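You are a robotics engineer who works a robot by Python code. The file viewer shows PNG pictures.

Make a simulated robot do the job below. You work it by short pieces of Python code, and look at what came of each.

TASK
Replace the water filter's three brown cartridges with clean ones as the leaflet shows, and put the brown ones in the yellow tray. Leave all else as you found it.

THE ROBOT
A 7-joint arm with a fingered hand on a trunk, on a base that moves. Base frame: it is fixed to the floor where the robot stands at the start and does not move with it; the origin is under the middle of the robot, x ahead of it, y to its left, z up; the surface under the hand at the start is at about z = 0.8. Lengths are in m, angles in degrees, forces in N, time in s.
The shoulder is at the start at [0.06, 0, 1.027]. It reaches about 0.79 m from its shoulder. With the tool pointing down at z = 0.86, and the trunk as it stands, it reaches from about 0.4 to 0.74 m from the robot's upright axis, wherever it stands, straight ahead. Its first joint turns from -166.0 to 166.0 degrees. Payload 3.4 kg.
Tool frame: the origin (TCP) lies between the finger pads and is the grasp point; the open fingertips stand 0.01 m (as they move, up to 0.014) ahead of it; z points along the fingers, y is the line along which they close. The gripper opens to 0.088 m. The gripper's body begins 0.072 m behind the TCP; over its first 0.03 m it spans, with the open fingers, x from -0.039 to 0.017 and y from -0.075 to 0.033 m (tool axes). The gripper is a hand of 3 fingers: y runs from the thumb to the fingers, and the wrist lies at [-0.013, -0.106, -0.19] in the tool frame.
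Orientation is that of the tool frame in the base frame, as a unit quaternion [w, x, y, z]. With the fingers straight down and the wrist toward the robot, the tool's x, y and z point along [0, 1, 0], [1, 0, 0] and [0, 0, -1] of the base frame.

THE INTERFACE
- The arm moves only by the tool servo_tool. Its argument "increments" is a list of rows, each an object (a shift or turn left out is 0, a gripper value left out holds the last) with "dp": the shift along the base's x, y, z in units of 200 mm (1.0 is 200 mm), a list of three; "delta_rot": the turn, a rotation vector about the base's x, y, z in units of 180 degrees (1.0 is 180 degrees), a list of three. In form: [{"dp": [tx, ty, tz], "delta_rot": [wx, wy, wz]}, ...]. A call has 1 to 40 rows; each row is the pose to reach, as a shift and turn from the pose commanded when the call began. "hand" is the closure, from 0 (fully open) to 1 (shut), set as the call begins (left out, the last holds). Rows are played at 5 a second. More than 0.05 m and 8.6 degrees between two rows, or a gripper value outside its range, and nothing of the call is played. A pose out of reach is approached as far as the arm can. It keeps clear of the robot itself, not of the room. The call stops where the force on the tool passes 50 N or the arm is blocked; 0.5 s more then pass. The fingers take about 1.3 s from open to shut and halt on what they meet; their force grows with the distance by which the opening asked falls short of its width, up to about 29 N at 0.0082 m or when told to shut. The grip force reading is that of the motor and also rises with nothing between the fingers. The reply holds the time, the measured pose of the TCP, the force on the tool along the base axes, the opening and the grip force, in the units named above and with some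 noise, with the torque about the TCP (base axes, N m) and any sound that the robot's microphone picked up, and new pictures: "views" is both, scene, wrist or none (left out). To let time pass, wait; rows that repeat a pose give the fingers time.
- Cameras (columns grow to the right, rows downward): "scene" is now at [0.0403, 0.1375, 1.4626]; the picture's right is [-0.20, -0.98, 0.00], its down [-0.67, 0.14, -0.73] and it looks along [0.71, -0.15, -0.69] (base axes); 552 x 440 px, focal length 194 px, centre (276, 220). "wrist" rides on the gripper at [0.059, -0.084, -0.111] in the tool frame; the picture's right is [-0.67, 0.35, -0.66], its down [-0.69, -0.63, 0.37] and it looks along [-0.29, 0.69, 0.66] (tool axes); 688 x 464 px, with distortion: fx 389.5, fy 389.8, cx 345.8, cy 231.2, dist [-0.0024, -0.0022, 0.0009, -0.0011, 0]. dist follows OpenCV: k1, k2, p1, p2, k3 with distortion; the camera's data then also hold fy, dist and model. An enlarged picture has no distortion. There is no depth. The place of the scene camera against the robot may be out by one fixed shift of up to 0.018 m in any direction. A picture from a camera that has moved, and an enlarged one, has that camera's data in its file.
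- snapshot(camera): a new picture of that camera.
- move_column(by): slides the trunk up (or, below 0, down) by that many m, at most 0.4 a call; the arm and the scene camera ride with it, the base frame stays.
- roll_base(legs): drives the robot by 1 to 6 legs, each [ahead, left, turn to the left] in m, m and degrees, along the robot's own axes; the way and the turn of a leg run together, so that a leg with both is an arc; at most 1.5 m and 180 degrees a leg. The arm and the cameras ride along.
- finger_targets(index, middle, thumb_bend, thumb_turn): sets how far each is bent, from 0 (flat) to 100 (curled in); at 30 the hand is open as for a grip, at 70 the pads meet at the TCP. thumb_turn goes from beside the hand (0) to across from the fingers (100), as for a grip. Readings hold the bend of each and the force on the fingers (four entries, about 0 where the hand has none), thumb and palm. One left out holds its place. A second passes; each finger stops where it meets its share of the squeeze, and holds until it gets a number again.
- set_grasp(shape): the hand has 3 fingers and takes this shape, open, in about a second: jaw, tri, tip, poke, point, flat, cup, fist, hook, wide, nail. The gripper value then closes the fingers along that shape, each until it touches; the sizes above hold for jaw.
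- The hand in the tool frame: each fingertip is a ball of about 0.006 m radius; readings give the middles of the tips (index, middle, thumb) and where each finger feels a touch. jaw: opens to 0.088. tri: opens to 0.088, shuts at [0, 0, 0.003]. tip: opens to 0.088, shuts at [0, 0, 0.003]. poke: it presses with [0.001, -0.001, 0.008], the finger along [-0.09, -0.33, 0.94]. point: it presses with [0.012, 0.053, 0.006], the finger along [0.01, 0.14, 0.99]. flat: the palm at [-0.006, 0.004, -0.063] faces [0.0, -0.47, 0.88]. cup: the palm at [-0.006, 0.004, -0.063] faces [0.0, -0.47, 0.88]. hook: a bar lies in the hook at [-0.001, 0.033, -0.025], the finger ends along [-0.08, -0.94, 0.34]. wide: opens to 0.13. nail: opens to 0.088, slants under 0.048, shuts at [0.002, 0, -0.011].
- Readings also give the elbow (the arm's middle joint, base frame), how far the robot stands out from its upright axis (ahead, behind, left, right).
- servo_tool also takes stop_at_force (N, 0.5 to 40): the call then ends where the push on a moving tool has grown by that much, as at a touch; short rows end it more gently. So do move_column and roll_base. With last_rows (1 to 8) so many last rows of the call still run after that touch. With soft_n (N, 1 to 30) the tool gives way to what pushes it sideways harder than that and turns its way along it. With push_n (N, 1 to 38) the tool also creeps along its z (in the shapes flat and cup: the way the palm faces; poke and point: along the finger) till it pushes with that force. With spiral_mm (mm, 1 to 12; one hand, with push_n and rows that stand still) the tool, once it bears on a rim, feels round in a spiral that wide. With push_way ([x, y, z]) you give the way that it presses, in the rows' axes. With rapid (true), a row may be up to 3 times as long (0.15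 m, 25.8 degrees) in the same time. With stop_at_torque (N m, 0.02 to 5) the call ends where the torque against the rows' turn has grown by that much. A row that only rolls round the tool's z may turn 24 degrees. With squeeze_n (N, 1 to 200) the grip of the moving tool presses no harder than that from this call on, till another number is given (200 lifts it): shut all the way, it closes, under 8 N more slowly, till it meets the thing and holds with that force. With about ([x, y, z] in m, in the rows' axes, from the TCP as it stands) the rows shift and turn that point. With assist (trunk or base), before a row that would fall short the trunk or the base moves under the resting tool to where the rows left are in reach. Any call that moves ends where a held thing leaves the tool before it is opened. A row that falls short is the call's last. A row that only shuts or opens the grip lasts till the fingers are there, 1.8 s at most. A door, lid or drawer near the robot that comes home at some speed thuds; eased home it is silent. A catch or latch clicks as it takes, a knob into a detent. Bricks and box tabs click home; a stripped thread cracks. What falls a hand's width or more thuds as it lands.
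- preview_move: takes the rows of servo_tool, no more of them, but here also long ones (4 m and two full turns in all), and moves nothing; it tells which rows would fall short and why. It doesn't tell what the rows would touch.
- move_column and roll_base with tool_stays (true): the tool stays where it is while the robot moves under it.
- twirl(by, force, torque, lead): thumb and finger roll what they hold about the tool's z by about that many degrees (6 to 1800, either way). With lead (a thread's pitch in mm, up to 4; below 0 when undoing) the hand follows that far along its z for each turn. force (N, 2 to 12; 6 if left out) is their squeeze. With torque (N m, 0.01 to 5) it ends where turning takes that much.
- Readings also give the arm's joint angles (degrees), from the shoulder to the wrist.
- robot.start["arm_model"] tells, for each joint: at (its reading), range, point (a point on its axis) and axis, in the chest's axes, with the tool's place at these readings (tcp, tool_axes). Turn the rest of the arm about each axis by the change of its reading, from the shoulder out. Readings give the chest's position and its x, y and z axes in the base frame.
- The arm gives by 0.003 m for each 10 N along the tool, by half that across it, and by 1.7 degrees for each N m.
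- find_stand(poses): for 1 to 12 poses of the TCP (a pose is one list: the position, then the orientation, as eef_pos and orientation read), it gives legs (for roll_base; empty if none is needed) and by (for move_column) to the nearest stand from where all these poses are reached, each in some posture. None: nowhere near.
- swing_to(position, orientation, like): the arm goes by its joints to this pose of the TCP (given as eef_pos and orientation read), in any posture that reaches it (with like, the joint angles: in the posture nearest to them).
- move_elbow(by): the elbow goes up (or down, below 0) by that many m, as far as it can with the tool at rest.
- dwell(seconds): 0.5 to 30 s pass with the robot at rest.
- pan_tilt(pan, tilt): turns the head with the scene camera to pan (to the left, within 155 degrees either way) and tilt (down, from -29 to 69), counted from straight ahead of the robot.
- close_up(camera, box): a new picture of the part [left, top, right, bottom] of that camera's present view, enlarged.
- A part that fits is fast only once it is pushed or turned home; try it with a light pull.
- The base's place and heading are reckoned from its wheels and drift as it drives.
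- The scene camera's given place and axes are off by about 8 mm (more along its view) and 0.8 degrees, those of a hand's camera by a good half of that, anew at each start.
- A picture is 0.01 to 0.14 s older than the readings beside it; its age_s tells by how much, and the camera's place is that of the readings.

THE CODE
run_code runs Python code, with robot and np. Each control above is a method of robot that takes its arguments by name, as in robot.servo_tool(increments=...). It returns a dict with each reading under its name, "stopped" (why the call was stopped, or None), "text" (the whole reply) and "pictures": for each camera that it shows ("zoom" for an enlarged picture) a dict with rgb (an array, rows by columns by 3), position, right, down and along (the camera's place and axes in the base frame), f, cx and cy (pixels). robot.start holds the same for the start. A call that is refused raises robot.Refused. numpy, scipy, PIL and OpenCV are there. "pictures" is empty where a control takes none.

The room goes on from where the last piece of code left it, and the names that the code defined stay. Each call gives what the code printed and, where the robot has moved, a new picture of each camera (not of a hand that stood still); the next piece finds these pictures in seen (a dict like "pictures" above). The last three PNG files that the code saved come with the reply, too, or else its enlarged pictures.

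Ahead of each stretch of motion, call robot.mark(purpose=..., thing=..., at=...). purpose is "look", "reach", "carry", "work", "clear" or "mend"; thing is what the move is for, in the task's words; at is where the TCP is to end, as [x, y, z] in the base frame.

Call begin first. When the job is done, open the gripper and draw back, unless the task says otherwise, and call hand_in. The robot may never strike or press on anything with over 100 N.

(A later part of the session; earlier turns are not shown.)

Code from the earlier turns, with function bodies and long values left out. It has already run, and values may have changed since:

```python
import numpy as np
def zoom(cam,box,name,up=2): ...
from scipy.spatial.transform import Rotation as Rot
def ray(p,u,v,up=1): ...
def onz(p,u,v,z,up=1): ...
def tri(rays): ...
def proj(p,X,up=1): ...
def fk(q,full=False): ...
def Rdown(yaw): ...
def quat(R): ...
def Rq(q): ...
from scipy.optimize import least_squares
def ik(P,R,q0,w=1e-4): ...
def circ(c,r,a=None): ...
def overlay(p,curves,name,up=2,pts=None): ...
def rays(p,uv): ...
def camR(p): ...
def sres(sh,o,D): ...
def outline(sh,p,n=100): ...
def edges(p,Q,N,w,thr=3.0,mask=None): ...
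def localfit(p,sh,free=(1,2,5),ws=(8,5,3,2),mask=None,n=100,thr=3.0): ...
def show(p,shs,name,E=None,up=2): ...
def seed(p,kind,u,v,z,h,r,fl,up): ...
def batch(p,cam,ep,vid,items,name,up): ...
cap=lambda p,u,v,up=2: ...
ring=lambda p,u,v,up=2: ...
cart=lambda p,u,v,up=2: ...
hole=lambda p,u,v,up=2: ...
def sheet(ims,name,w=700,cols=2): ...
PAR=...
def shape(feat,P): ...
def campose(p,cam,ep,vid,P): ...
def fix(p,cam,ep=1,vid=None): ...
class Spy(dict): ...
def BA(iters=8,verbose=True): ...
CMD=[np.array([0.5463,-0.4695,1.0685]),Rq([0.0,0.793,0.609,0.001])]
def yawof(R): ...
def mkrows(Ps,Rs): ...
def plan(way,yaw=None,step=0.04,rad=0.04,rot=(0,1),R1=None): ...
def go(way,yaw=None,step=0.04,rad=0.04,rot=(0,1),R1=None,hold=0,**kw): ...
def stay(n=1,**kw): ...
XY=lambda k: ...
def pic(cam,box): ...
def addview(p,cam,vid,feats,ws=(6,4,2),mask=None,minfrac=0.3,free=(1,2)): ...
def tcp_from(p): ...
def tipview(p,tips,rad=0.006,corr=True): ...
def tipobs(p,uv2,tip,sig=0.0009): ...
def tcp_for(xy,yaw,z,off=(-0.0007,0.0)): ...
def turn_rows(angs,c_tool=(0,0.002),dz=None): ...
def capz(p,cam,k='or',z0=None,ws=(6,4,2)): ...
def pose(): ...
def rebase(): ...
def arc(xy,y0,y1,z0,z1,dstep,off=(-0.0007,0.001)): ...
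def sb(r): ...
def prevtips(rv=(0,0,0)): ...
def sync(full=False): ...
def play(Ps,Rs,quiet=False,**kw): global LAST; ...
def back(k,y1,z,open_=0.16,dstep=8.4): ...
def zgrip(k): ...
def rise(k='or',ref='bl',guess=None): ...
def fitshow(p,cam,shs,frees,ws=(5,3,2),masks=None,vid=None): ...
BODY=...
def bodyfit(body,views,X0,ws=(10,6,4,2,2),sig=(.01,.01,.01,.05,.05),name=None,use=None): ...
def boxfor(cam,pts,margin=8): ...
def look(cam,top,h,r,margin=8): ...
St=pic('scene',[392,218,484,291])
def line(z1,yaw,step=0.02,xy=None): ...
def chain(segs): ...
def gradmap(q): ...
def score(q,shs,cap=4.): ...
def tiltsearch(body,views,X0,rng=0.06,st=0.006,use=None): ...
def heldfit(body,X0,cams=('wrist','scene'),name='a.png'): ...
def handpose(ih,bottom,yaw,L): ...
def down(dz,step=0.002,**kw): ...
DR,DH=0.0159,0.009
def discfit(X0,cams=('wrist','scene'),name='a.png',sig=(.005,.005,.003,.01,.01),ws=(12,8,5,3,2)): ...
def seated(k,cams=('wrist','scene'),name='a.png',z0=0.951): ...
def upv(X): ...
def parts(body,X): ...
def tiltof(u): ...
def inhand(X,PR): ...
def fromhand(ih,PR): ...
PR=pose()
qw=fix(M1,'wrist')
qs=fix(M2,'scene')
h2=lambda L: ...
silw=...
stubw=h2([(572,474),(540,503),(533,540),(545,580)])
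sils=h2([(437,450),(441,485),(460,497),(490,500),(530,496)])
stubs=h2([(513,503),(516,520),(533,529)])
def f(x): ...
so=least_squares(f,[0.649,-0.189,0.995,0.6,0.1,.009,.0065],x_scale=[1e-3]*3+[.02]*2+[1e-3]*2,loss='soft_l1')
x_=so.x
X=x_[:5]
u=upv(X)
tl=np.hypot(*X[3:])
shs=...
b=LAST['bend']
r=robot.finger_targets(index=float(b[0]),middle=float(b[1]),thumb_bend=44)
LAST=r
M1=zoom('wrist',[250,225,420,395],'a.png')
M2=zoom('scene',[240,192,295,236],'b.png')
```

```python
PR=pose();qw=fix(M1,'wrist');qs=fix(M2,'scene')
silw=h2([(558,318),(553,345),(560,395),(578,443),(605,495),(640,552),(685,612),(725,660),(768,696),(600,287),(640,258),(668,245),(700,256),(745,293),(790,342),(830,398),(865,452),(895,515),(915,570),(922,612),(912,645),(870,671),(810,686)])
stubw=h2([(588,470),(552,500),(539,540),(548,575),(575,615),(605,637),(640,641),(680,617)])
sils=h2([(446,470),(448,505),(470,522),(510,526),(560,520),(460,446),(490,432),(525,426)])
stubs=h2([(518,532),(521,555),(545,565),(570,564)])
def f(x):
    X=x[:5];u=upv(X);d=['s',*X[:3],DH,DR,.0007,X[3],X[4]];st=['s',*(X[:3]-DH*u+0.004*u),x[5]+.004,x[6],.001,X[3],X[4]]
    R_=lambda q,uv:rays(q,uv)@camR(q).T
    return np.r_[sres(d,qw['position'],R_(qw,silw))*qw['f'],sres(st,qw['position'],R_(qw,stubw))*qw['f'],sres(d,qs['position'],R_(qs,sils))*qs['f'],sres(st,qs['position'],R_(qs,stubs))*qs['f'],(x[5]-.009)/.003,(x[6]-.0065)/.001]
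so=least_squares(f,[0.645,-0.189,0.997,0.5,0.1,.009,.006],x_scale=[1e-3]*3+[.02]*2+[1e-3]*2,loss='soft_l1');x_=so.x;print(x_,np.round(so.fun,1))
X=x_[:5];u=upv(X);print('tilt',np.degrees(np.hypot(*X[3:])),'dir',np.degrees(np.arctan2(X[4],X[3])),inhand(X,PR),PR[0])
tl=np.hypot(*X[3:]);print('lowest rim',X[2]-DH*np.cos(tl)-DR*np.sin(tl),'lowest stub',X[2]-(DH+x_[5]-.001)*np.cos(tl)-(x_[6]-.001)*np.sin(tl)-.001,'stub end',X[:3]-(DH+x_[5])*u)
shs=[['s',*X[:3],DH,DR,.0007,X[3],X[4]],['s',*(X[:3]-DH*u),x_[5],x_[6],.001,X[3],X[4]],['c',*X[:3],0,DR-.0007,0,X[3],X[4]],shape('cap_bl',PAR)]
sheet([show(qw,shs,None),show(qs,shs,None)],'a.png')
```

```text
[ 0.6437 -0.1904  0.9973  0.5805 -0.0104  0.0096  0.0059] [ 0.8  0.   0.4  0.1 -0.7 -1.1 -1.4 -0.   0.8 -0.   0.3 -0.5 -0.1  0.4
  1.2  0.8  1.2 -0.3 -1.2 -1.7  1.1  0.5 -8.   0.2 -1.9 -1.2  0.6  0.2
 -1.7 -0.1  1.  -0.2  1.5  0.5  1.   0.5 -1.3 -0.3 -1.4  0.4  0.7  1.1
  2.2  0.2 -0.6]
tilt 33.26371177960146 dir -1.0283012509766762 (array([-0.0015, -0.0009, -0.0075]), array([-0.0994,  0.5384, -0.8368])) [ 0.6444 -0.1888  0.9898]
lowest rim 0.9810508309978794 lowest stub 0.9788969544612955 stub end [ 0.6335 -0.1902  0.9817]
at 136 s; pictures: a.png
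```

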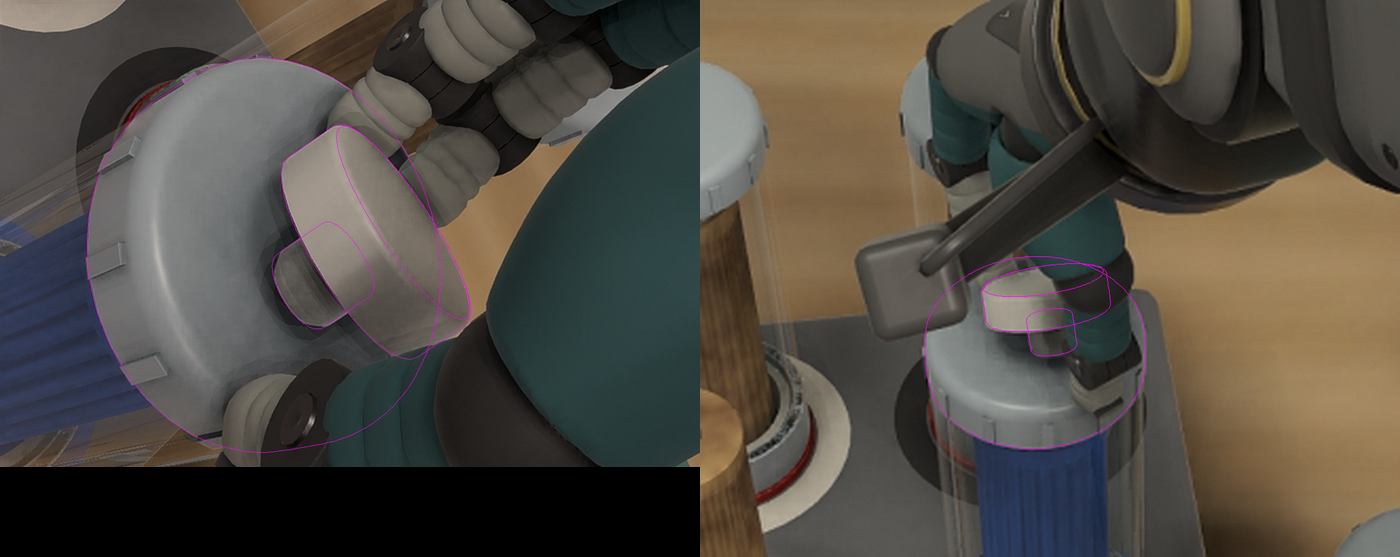

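```python
rr=np.hypot(.0193,.0096);a0=np.arctan2(.0096,.0193)
Ps=[CMD[0]+[rr*np.cos(a0+t)-.0193,0,0.85*(rr*np.sin(a0+t)-.0096)] for t in np.radians(np.linspace(3,27,9))]
robot.mark(purpose="mend", thing="disc from the orange ring", at=[float(v) for v in Ps[-1]])
r=play(Ps+Ps[-1:],[CMD[1]]*10);print(r['fingertips'])
M1=zoom('wrist',[250,225,420,395],'a.png');M2=zoom('scene',[240,192,295,236],'b.png')
```

```text
t 138.4 stop  | pos [0.6361, -0.1881, 0.9955] yaw 9.7 z-ax [0.004 0.002] | F [-0.4, 0.1, -0.3] mean None M [0.0, -0.01, 0.01] | w 0.0343 ff [0.0, 0.0, 0.1] touch None
[[0.0043, 0.015, 0.0023], [-0.0091, 0.0147, 0.0037], [-0.0016, -0.0339, 0.0025]]
at 138 s; pictures: scene, wrist, a.png, b.png
```

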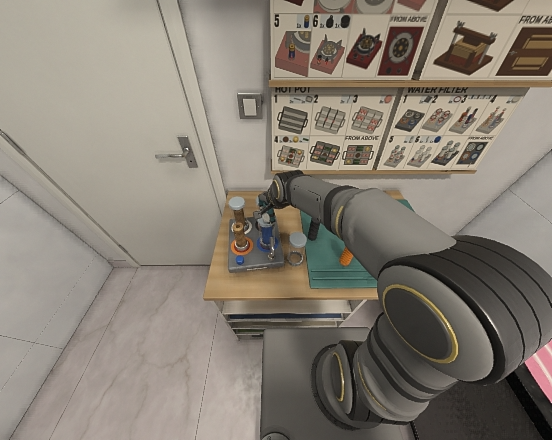

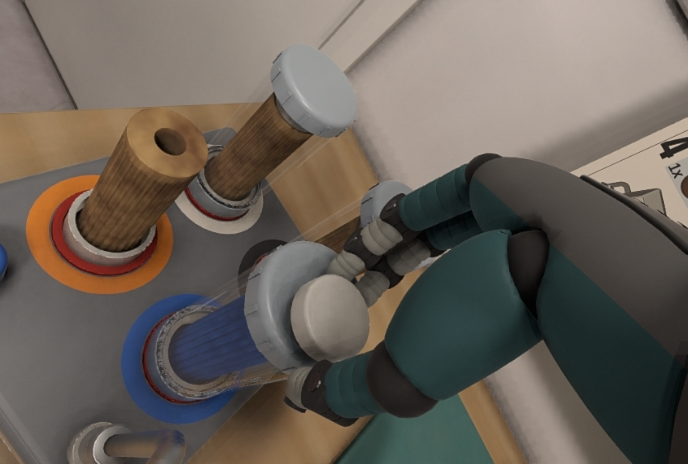

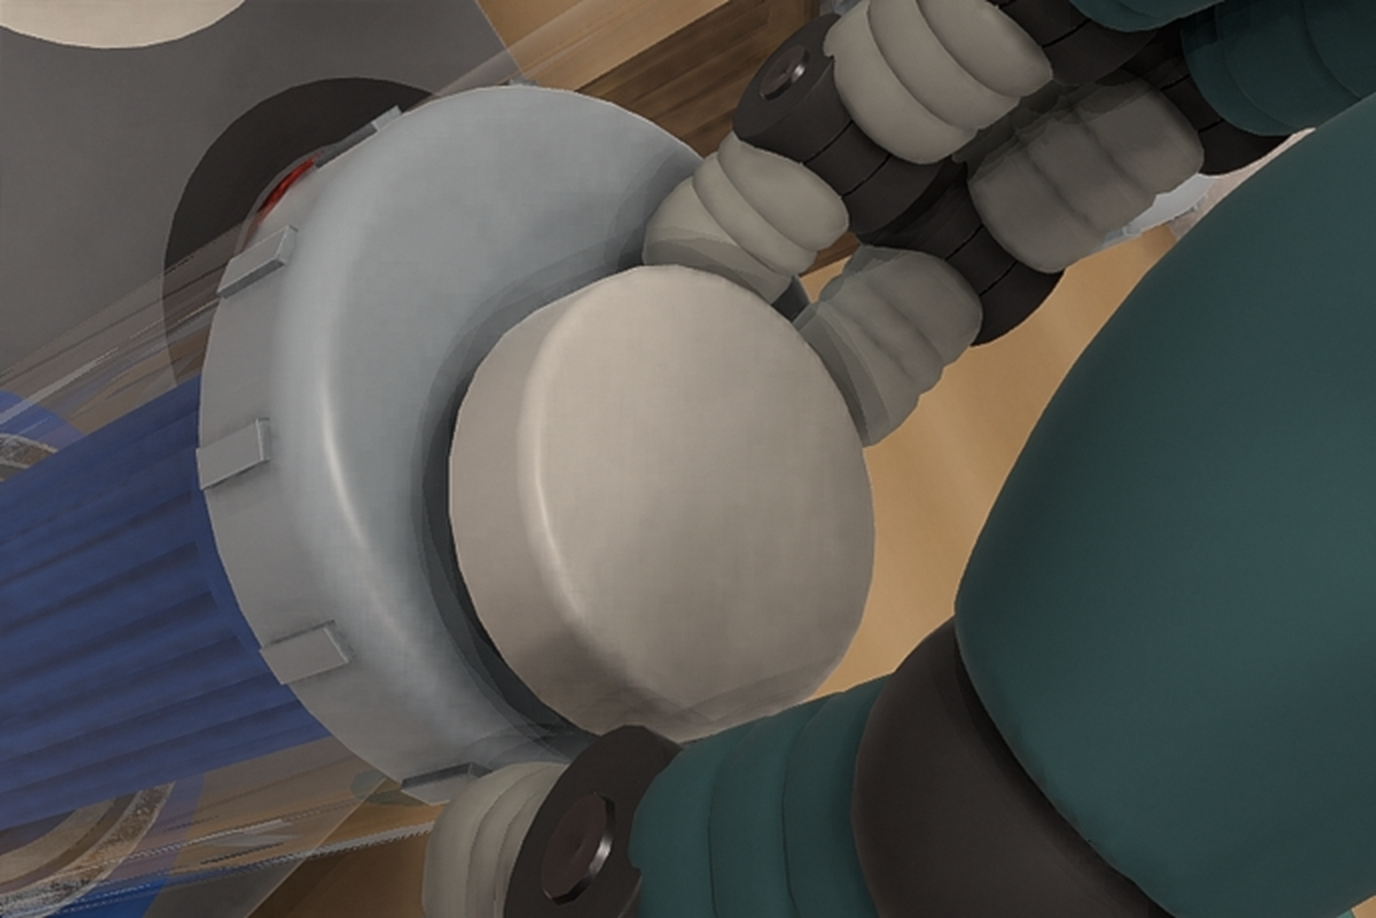

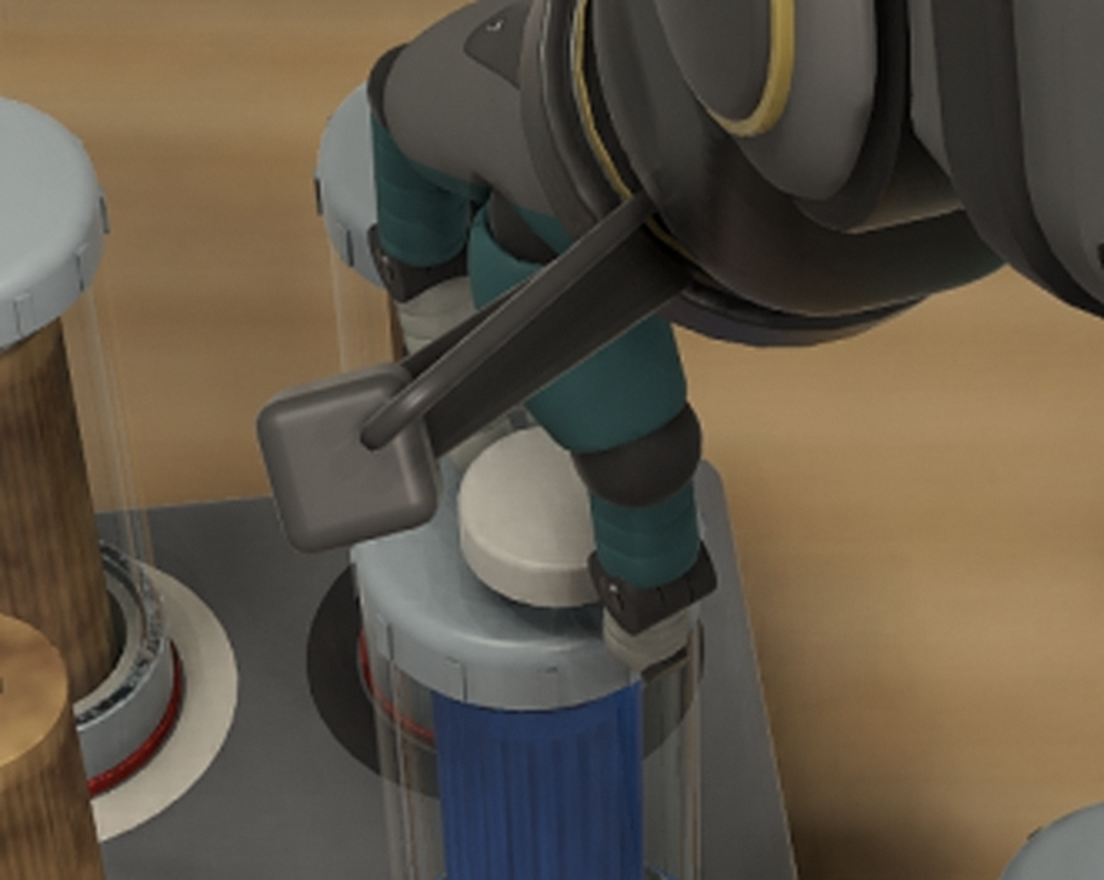

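```python
STUB=0.0096
XD=bodyfit('disc',[(M1,'wrist'),(M2,'scene')],[0.632,-0.190,0.9974,0,0],ws=(16,10,6,3,2),sig=(.005,.005,.003,.05,.05),name='a.png')
robot.mark(purpose="clear", thing="disc from the orange ring", at=[0.637,-0.189,1.025])
r=stay(1,hand=0.38);print(r['fingertips'])
g=tcp_for(XY('or'),20,0.935,(-0.0007,0))
robot.mark(purpose="reach", thing="brown cartridge at the orange ring", at=[float(v) for v in g])
r=go([[*CMD[0][:2],1.03],[*g[:2],1.03],[*g[:2],0.97]],20,step=0.025,rad=0.02,rot=(0.2,0.9))
print(r['fingertips'],pose()[0]);seated('or',name='b.png')
```

```text
disc top [ 0.6312 -0.1891  0.9984] tilt deg [-0.43 -0.27] bottom [ 0.6312 -0.1891  0.9984] inliers [90, 17]
t 139.2 stop  | pos [0.6361, -0.188, 0.9955] yaw 9.7 z-ax [0.001 0.002] | F [-0.1, 0.0, 0.3] mean [-0.18, -0.18, 0.03] M [0.0, -0.01, 0.01] | w 0.0532 ff [0.1, 0.0, 0.0] touch None
[[0.0055, 0.0328, 0.0032], [-0.0086, 0.0335, 0.0031], [-0.0003, -0.034, 0.002]]
t 141.7 stop  | pos [0.6577, -0.091, 0.9685] yaw 19.6 z-ax [-0.003  0.002] | F [0.3, 0.0, 0.5] mean None M [0.01, -0.04, 0.03] | w 0.0533 ff [0.0, 0.0, 0.1] touch None
[[0.0055, 0.0328, 0.0032], [-0.0086, 0.0335, 0.0031], [-0.0003, -0.034, 0.002]] [ 0.6573 -0.0911  0.9668]
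wrist hole xy off [0.13 0.97] 95 0.31  or z 0.9509 19
scene hole xy off [0.56 0.05] 82 0.31  or z 0.9516 83
at 142 s; pictures: scene, wrist, a.png, b.png
```

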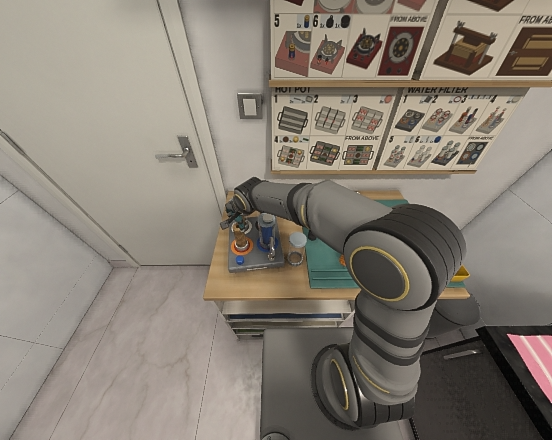

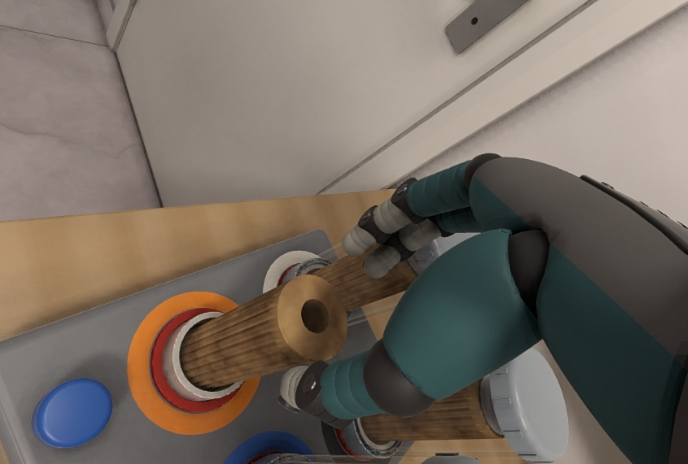

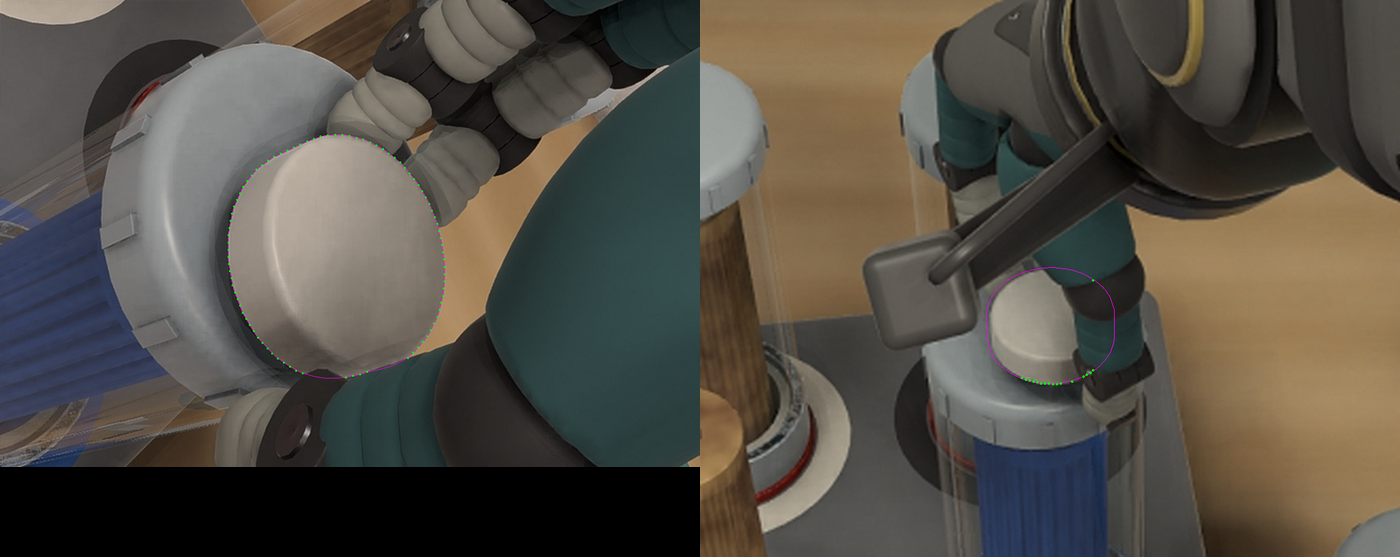

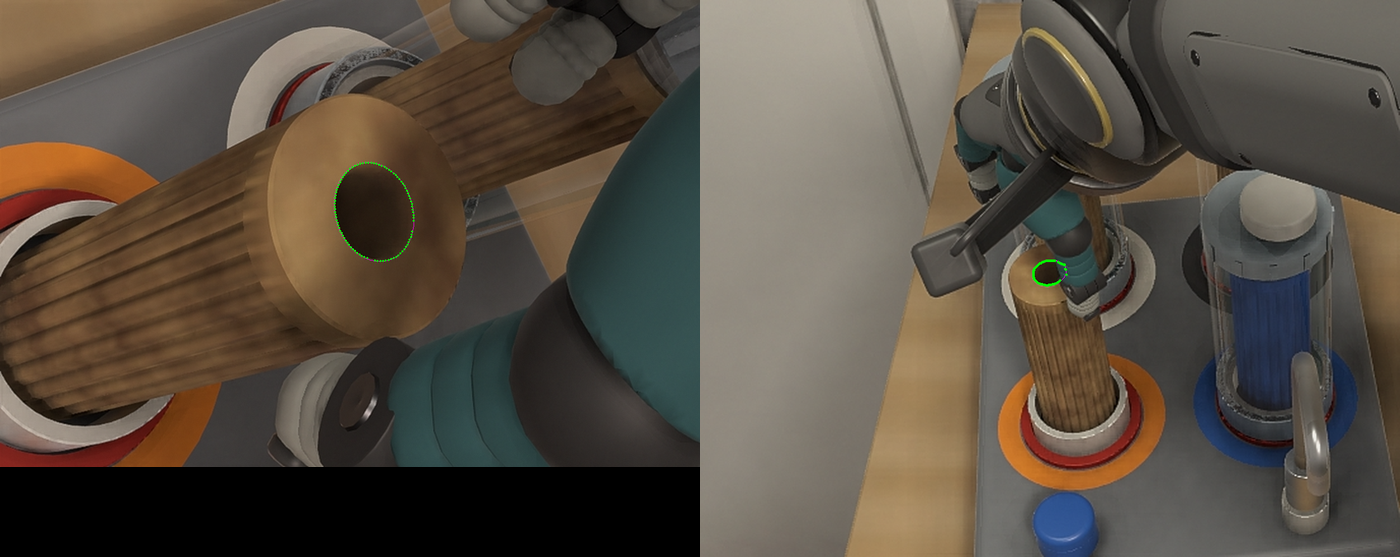

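```python
ZC=0.9516
g=tcp_for(XY('or')+[0,-0.0005],20,ZC-0.007,(-0.0007,0))
robot.mark(purpose="reach", thing="brown cartridge at the orange ring", at=[float(v) for v in g])
r=go([g],20,step=0.012)
r=stay(1,hand=1.0,squeeze_n=18);print(r['fingertips'])
robot.mark(purpose="work", thing="brown cartridge at the orange ring", at=[float(g[0]),float(g[1]),float(g[2]+0.03)])
Ps=[CMD[0]+[0,0,z] for z in np.arange(0.002,0.0301,0.002)]
r=play(Ps,[CMD[1]]*len(Ps),stop_at_force=12)
```

```text
t 143.1 stop  | pos [0.6583, -0.0914, 0.9434] yaw 19.5 z-ax [-0.002  0.004] | F [-0.4, 0.6, 0.3] mean None M [-0.05, 0.01, 0.01] | w 0.0533 ff [0.1, 0.0, 0.0] touch None
t 144.7 stop  | pos [0.6584, -0.0914, 0.9435] yaw 19.5 z-ax [-0.     0.003] | F [0.6, -0.3, 0.4] mean [0.28, 0.04, -0.06] M [0.03, -0.01, -0.02] | w 0.0286 ff [7.0, 2.8, 9.6] touch [[0.0034, 0.0159, 0.0028], [-0.0076, 0.0142, 0.002], [-0.0001, -0.0188, 0.0024]]
[[0.0051, 0.0202, 0.0032], [-0.0094, 0.0181, 0.0034], [0.0007, -0.0223, 0.0028]]
t 148.1 stop  | pos [0.6557, -0.0906, 0.9733] yaw 19.5 z-ax [-0.     0.003] | F [-0.6, -0.3, -0.8] mean None M [0.01, 0.03, 0.02] | w 0.0255 ff [12.1, 5.0, 17.3] touch [[0.0049, 0.0165, 0.0039], [-0.0074, 0.0139, 0.0034], [0.0, -0.018, 0.0021]]
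at 148 s; pictures: scene, wrist
```

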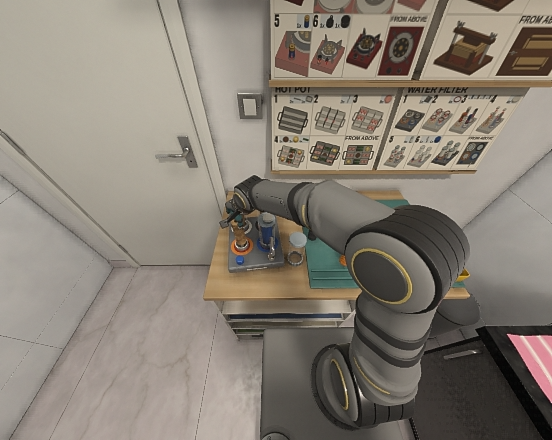

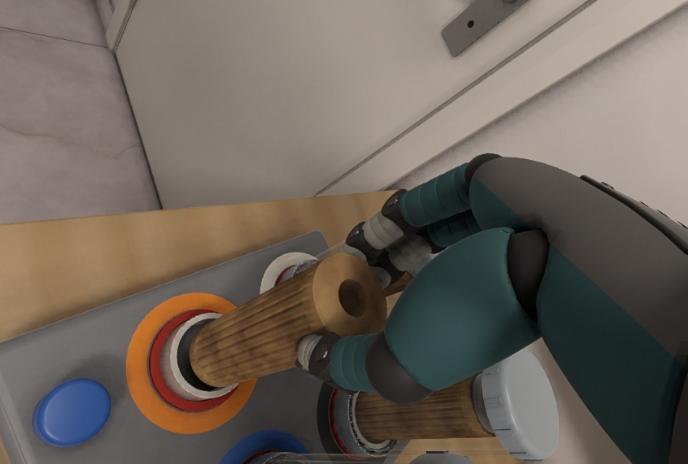

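```python
q=fix(St,'scene')
print('bottom',[onz(q,*c,0.808,2) for c in [(372,770),(838,768),(84,225)]])
for h in (0.85,0.855): print(h,[onz(q,*c,h,2) for c in [(140,137),(540,137),(945,700),(465,704)]])
PR=pose();X=heldfit('cart',[PR[0][0],PR[0][1],PR[0][2]+0.008,0,0],name='a.png');IH=inhand(X,PR);print(IH)
```

```text
bottom [array([ 0.3654, -0.6689,  0.808 ]), array([ 0.3302, -0.7988,  0.808 ]), array([ 0.5534, -0.721 ,  0.808 ])]
0.85 [array([ 0.5578, -0.7227,  0.85  ]), array([ 0.5227, -0.8509,  0.85  ]), array([ 0.3309, -0.7986,  0.85  ]), array([ 0.365 , -0.6705,  0.85  ])]
0.855 [array([ 0.555 , -0.7175,  0.855 ]), array([ 0.5202, -0.8446,  0.855 ]), array([ 0.33  , -0.7928,  0.855 ]), array([ 0.3638, -0.6657,  0.855 ])]
cart top [ 0.6557 -0.0906  0.9816] tilt deg [-0.12  1.2 ] bottom [ 0.6559 -0.093   0.8695] inliers [72, 85, 61, 55]
(array([ 0.0012,  0.0001, -0.0087]), array([ 0.0231,  0.0038, -0.9997]))
at 148 s; pictures: a.png
```

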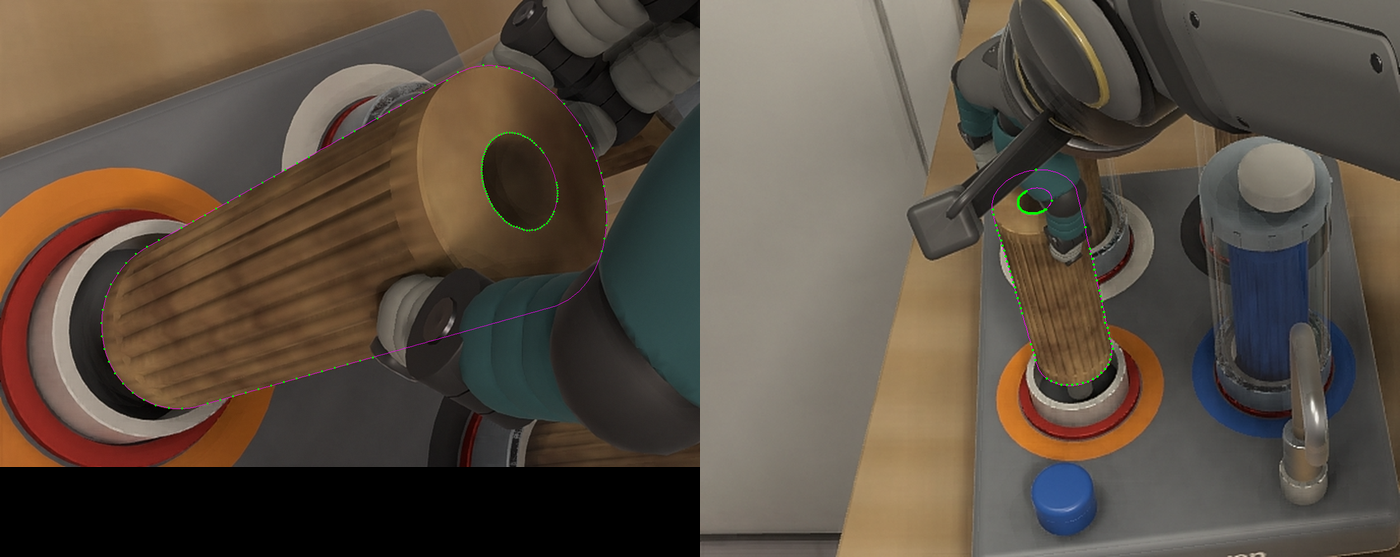

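```python
TC=np.array([0.444,-0.760]);TA=np.array([0.966,-0.26]);CL=0.1121
spots=[TC+0.06*TA,TC,TC-0.06*TA]
def totray(i,via):
    global IH
    P1,R1=handpose(IH,[*spots[i],0.824],-62,CL)
    robot.mark(purpose="carry", thing="brown cartridge to the yellow tray", at=[float(P1[0]),float(P1[1]),float(P1[2]-0.012)])
    Ps,Rs=plan(via+[[*P1[:2],1.03],P1],R1=R1,step=0.04,rad=0.04,rot=(0.12,0.85))
    t=robot.preview_move(increments=mkrows(Ps,Rs))['text'];print(len(Ps),t)
    assert t.startswith('every')
    r=play(Ps,Rs)
    PR=pose();X=heldfit('cart',fromhand(IH,PR),cams=('wrist',),name='a.png');IH=inhand(X,PR);print(IH)
totray(0,[[*CMD[0][:2],1.14],[0.55,-0.52,1.13]])
```

```text
27 every row is in reach
fingertips at the last pose, as now bent (base frame): [[0.515, -0.79, 0.924], [0.501, -0.795, 0.924], [0.491, -0.757, 0.925]]
t 154.0 stop  | pos [0.5, -0.7743, 0.9255] yaw -62.3 z-ax [0.028 0.011] | F [-0.5, 0.6, 0.4] mean None M [0.0, 0.0, 0.02] | w 0.0244 ff [11.7, 4.3, 15.8] touch [[0.0044, 0.016, 0.0029], [-0.0085, 0.0138, 0.0022], [-0.0014, -0.0183, 0.0016]]
cart top [ 0.4996 -0.7755  0.9339] tilt deg [-0.74  0.02] bottom [ 0.5011 -0.7755  0.8218] inliers [73, 96]
(array([ 0.001 , -0.0004, -0.0088]), array([ 0.019 , -0.0049, -0.9998]))
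at 154 s; pictures: scene, wrist, a.png
```

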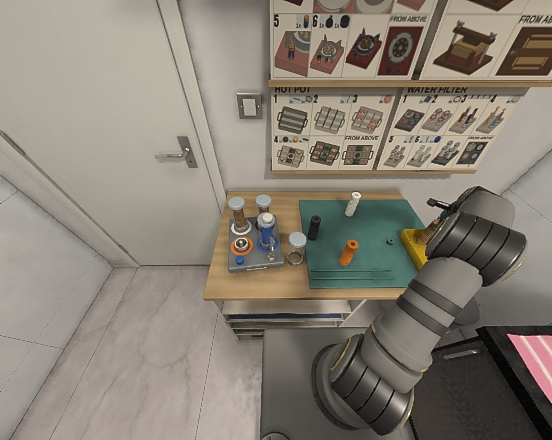

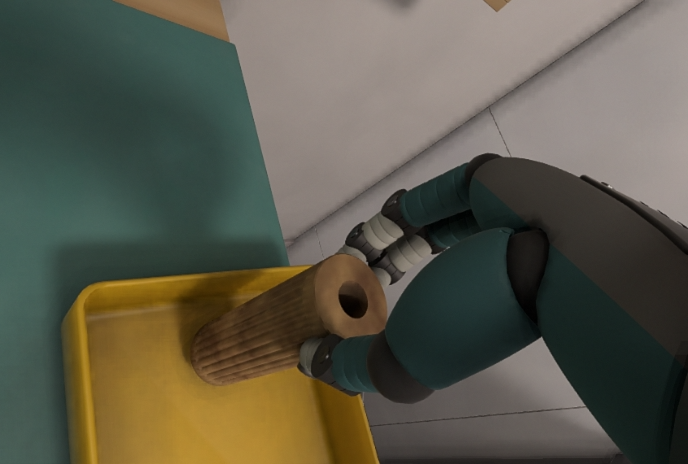

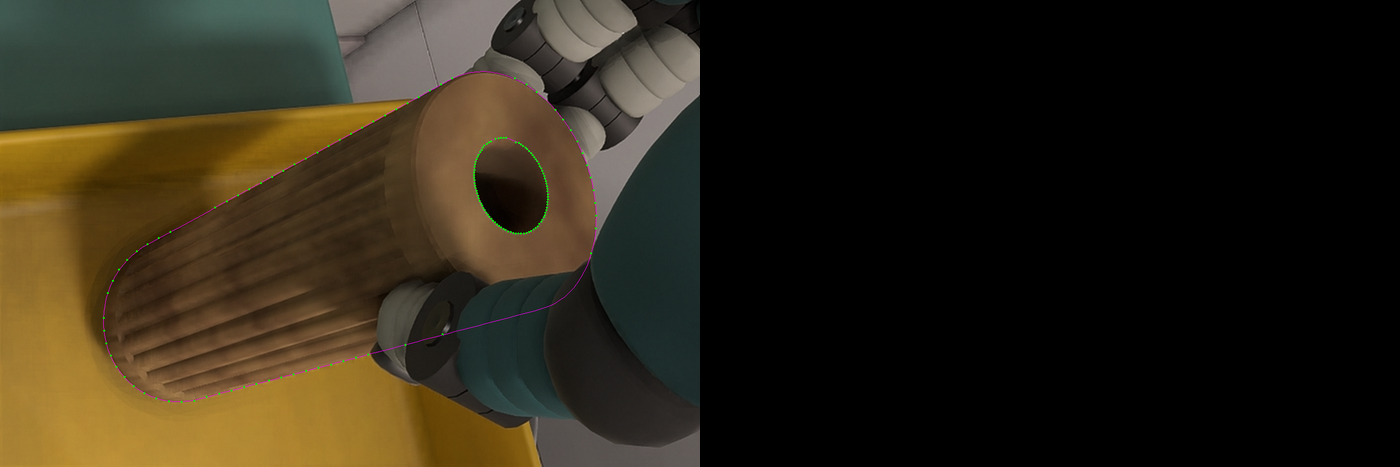

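```python
r=down(0.018,0.002,stop_at_force=2.5);PR=pose();Xo=fromhand(IH,PR);print(Xo,Xo[2]-CL)
if r['stopped']:
    robot.mark(purpose="clear", thing="brown cartridge in the yellow tray", at=[float(v) for v in CMD[0]])
    r=stay(1,hand=0.38)
    X=heldfit('cart',np.r_[Xo[:3],0,0],cams=('wrist',),name='a.png')
E1=zoom('scene',[222,226,268,263],'b.png')
```

```text
t 155.9 stop stopped in row 7: the force on the tool changed by as much as was aske | pos [0.5019, -0.7758, 0.9177] yaw -62.3 z-ax [0.028 0.011] | F [0.3, -0.1, 0.5] mean None M [0.01, 0.01, -0.02] | w 0.0244 ff [12.1, 4.1, 16.1] touch [[0.0051, 0.0167, 0.0025], [-0.0083, 0.0139, 0.0032], [0.0011, -0.0183, 0.0019]]
[ 0.5013 -0.7777  0.9257 -0.0146  0.0019] 0.8135847788648879
t 157.9 stop  | pos [0.5015, -0.776, 0.9167] yaw -62.3 z-ax [0.028 0.011] | F [0.6, -0.3, -0.7] mean [-0.03, -0.2, 0.03] M [-0.01, -0.01, 0.04] | w 0.0553 ff [0.0, 0.0, 0.1] touch None
cart top [ 0.5026 -0.7799  0.9243] tilt deg [-0.89  1.31] bottom [ 0.5044 -0.7824  0.8122] inliers [42, 87]
at 158 s; pictures: scene, wrist, a.png, b.png
```

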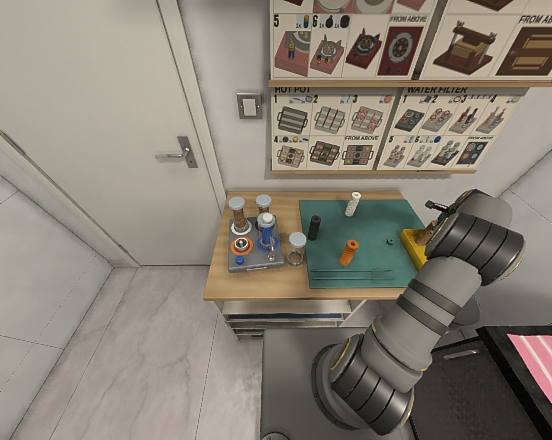

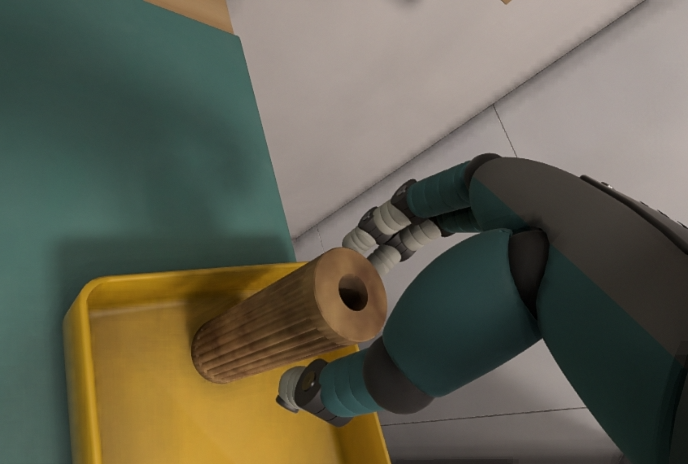

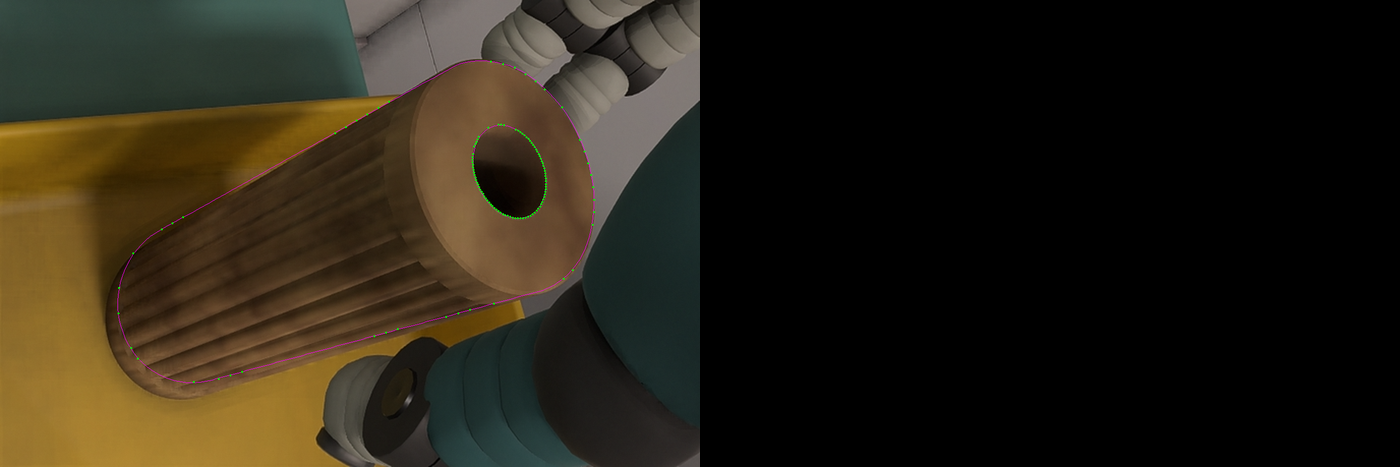

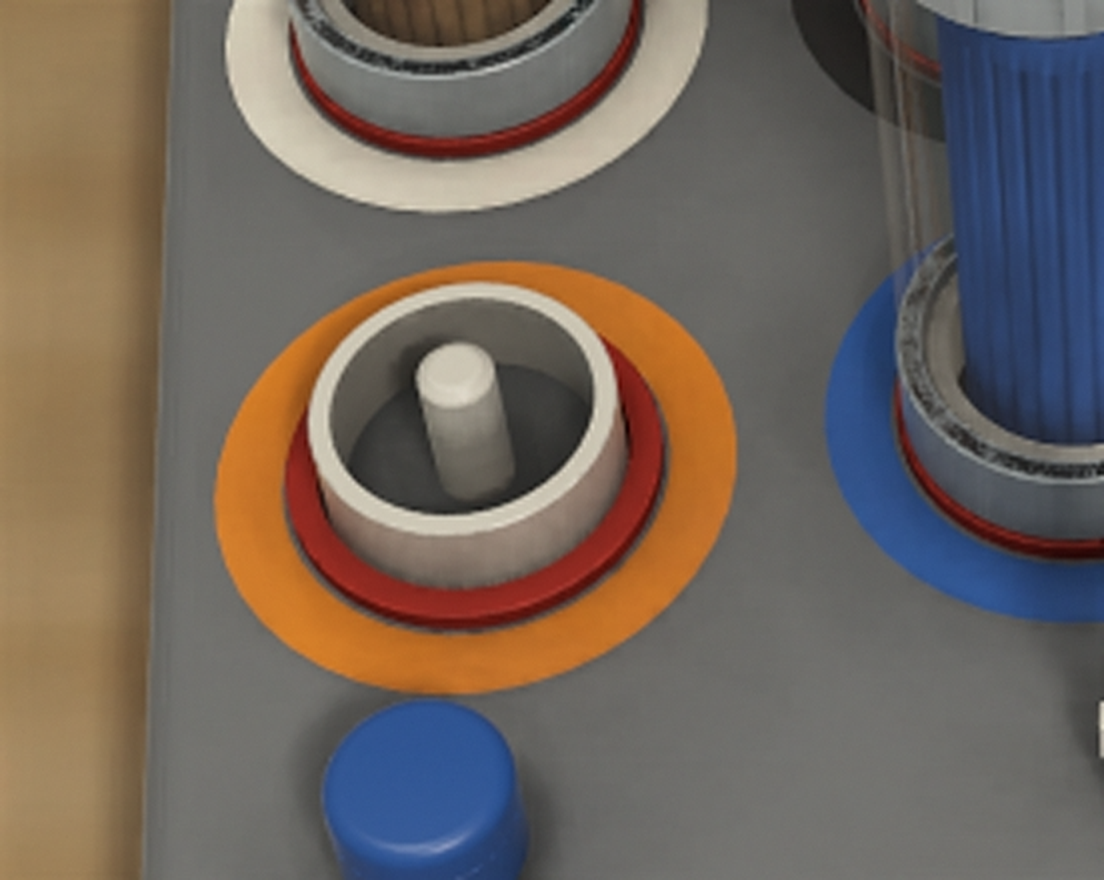

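```python
x,y=XY('or');o_,i1=fitshow(E1,'scene',[['s',x,y,0.866,0.026,0.006,.001],['c',x,y,0.8577,0,.0238,0],['c',x,y,0.8577,0,.0204,0]],[(3,5),(1,2,5),(1,2,5)],ws=(4,3,2))
def cartfit(X0,cams=('wrist','scene'),name='a.png'):
    vs=[(look(c,X0,CL,.026),c) for c in cams]
    return bodyfit('cart',vs,X0,ws=(10,6,4,2,2),sig=(.005,.005,.001,.002,.002),name=name)
n=XY('nor');g=tcp_for(n,-28,0.9136)
robot.mark(purpose="reach", thing="clean orange cartridge", at=[float(v) for v in g])
r=go([[*CMD[0][:2],0.98],[*g[:2],0.98],[*g[:2],0.942]],-28,step=0.04,rad=0.025,rot=(0.1,0.9))
X=cartfit([*n,0.9216,0,0],cams=('wrist',));print(pose()[0])
```

```text
[ 0.6569 -0.0923  0.8656  0.026   0.0061  0.001 ] 67 0.45
[ 0.6563 -0.0921  0.8577  0.      0.0237  0.    ] 99 0.2
[ 0.6566 -0.0921  0.8577  0.      0.0204  0.    ] 100 0.15
t 161.7 stop  | pos [0.5085, -0.4443, 0.9417] yaw -28.6 z-ax [0. 0.] | F [-0.1, -0.2, 0.3] mean None M [-0.01, -0.03, 0.0] | w 0.0553 ff [0.0, 0.0, 0.0] touch None
cart top [ 0.5088 -0.4472  0.9226] tilt deg [ 0.02 -0.1 ] bottom [ 0.5087 -0.447   0.8105] inliers [96, 100]
[ 0.508  -0.4473  0.9424]
at 162 s; pictures: scene, wrist, a.png
```

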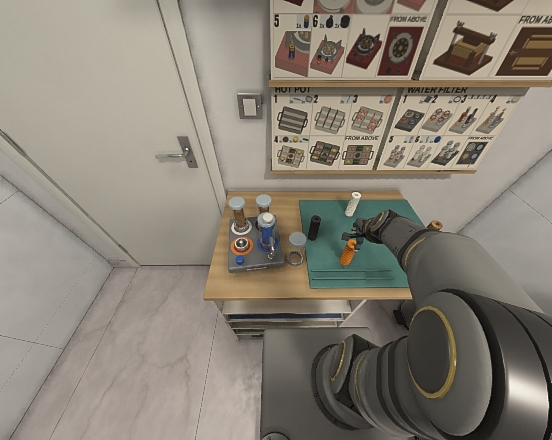

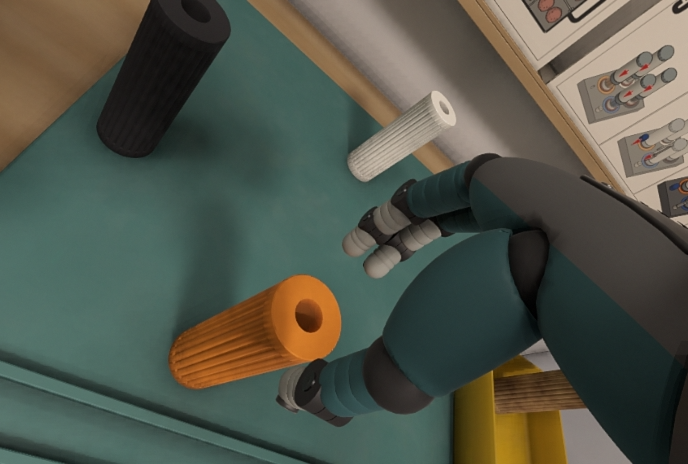

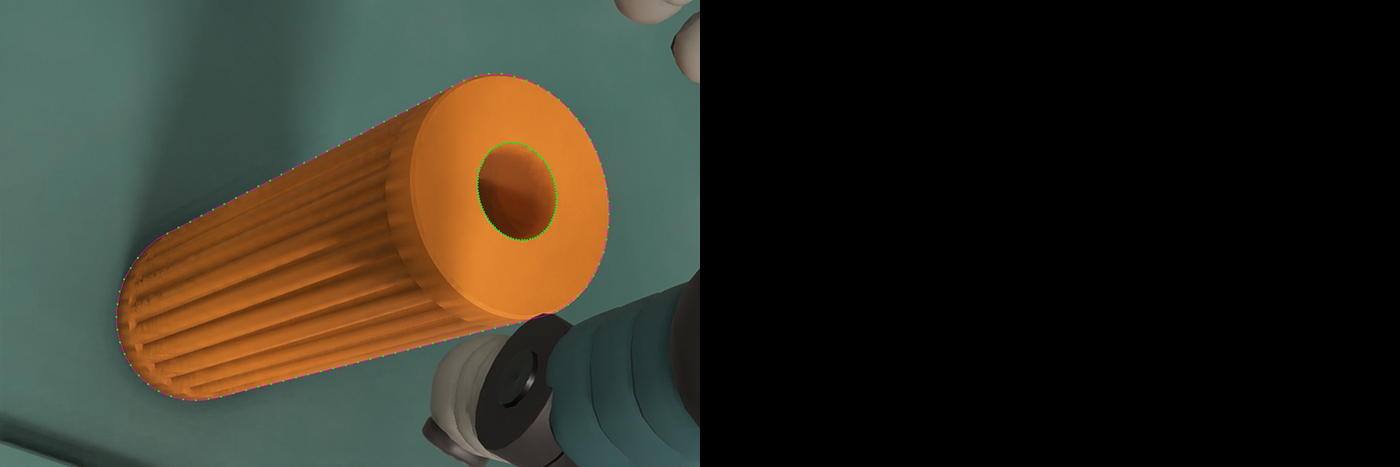

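```python
def grip(sq,extra=3):
    r=stay(1,hand=1.0,squeeze_n=sq,quiet=True)
    if r['finger forces'][4]<0.8*sq: r=stay(extra,quiet=True)
    sb(r);return r
g=tcp_for([0.5087,-0.4460],-28,0.9140,(-0.0005,0))
r=go([g],-28,step=0.012)
r=grip(18)
PR=pose();X=heldfit('cart',[0.5087,-0.4465,0.922,0,0],cams=('wrist',),name='a.png');IH=inhand(X,PR);print(IH)
P1,R1=handpose(IH,[*XY('or'),0.878],20,CL)
robot.mark(purpose="carry", thing="clean orange cartridge", at=[float(P1[0]),float(P1[1]),0.944])
Ps,Rs=plan([[*CMD[0][:2],1.06],[0.56,-0.33,1.14],[*P1[:2],1.14],P1],R1=R1,step=0.035,rad=0.03,rot=(0.15,0.75))
t=robot.preview_move(increments=mkrows(Ps,Rs))['text'];print(len(Ps),t);assert t.startswith('every')
r=play(Ps+Ps[-1:]*2,Rs+Rs[-1:]*2)
PR=pose();X=heldfit('cart',fromhand(IH,PR),name='b.png');IH=inhand(X,PR);print(IH,XY('or'))
```

```text
t 163.1 stop  | pos [0.5091, -0.446, 0.9138] yaw -28.6 z-ax [0. 0.] | F [-0.4, -0.7, 0.5] mean None M [-0.01, -0.01, -0.02] | w 0.0553 ff [0.0, 0.1, 0.0] touch None
t 165.1 stop  | pos [0.5091, -0.4461, 0.9136] yaw -28.6 z-ax [0. 0.] | F [0.2, -0.3, 0.2] mean [0.37, -0.07, 0.0] M [0.0, -0.01, -0.02] | w 0.0253 ff [11.2, 4.7, 16.3] touch [[0.0057, 0.0159, 0.0028], [-0.0076, 0.0142, 0.0031], [0.001, -0.0187, 0.002]]
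cart top [ 0.5093 -0.4462  0.9223] tilt deg [ 0.3  -1.35] bottom [ 0.5087 -0.4435  0.8102] inliers [60, 9]
(array([-0.0009,  0.001 , -0.0097]), array([-0.017 ,  0.0139, -0.9998]))
22 every row is in reach
fingertips at the last pose, as now bent (base frame): [[0.672, -0.08, 0.978], [0.675, -0.096, 0.978], [0.635, -0.099, 0.977]]
t 170.4 stop  | pos [0.6554, -0.0909, 0.9797] yaw 19.5 z-ax [ 0.017 -0.007] | F [0.5, -0.7, -0.5] mean [-0.27, 0.07, -0.54] M [-0.01, 0.0, -0.01] | w 0.0247 ff [12.7, 6.2, 16.9] touch [[0.0037, 0.0165, 0.0031], [-0.008, 0.0142, 0.0035], [0.0025, -0.0177, 0.0032]]
cart top [ 0.6519 -0.0909  0.9921] tilt deg [-1.04  0.63] bottom [ 0.6539 -0.0921  0.88  ] inliers [46, 15, 67, 10]
(array([ 0.0014, -0.0018, -0.0129]), array([ 0.004 , -0.0012, -1.    ])) [ 0.6569 -0.0923]
at 170 s; pictures: scene, wrist, a.png, b.png
```

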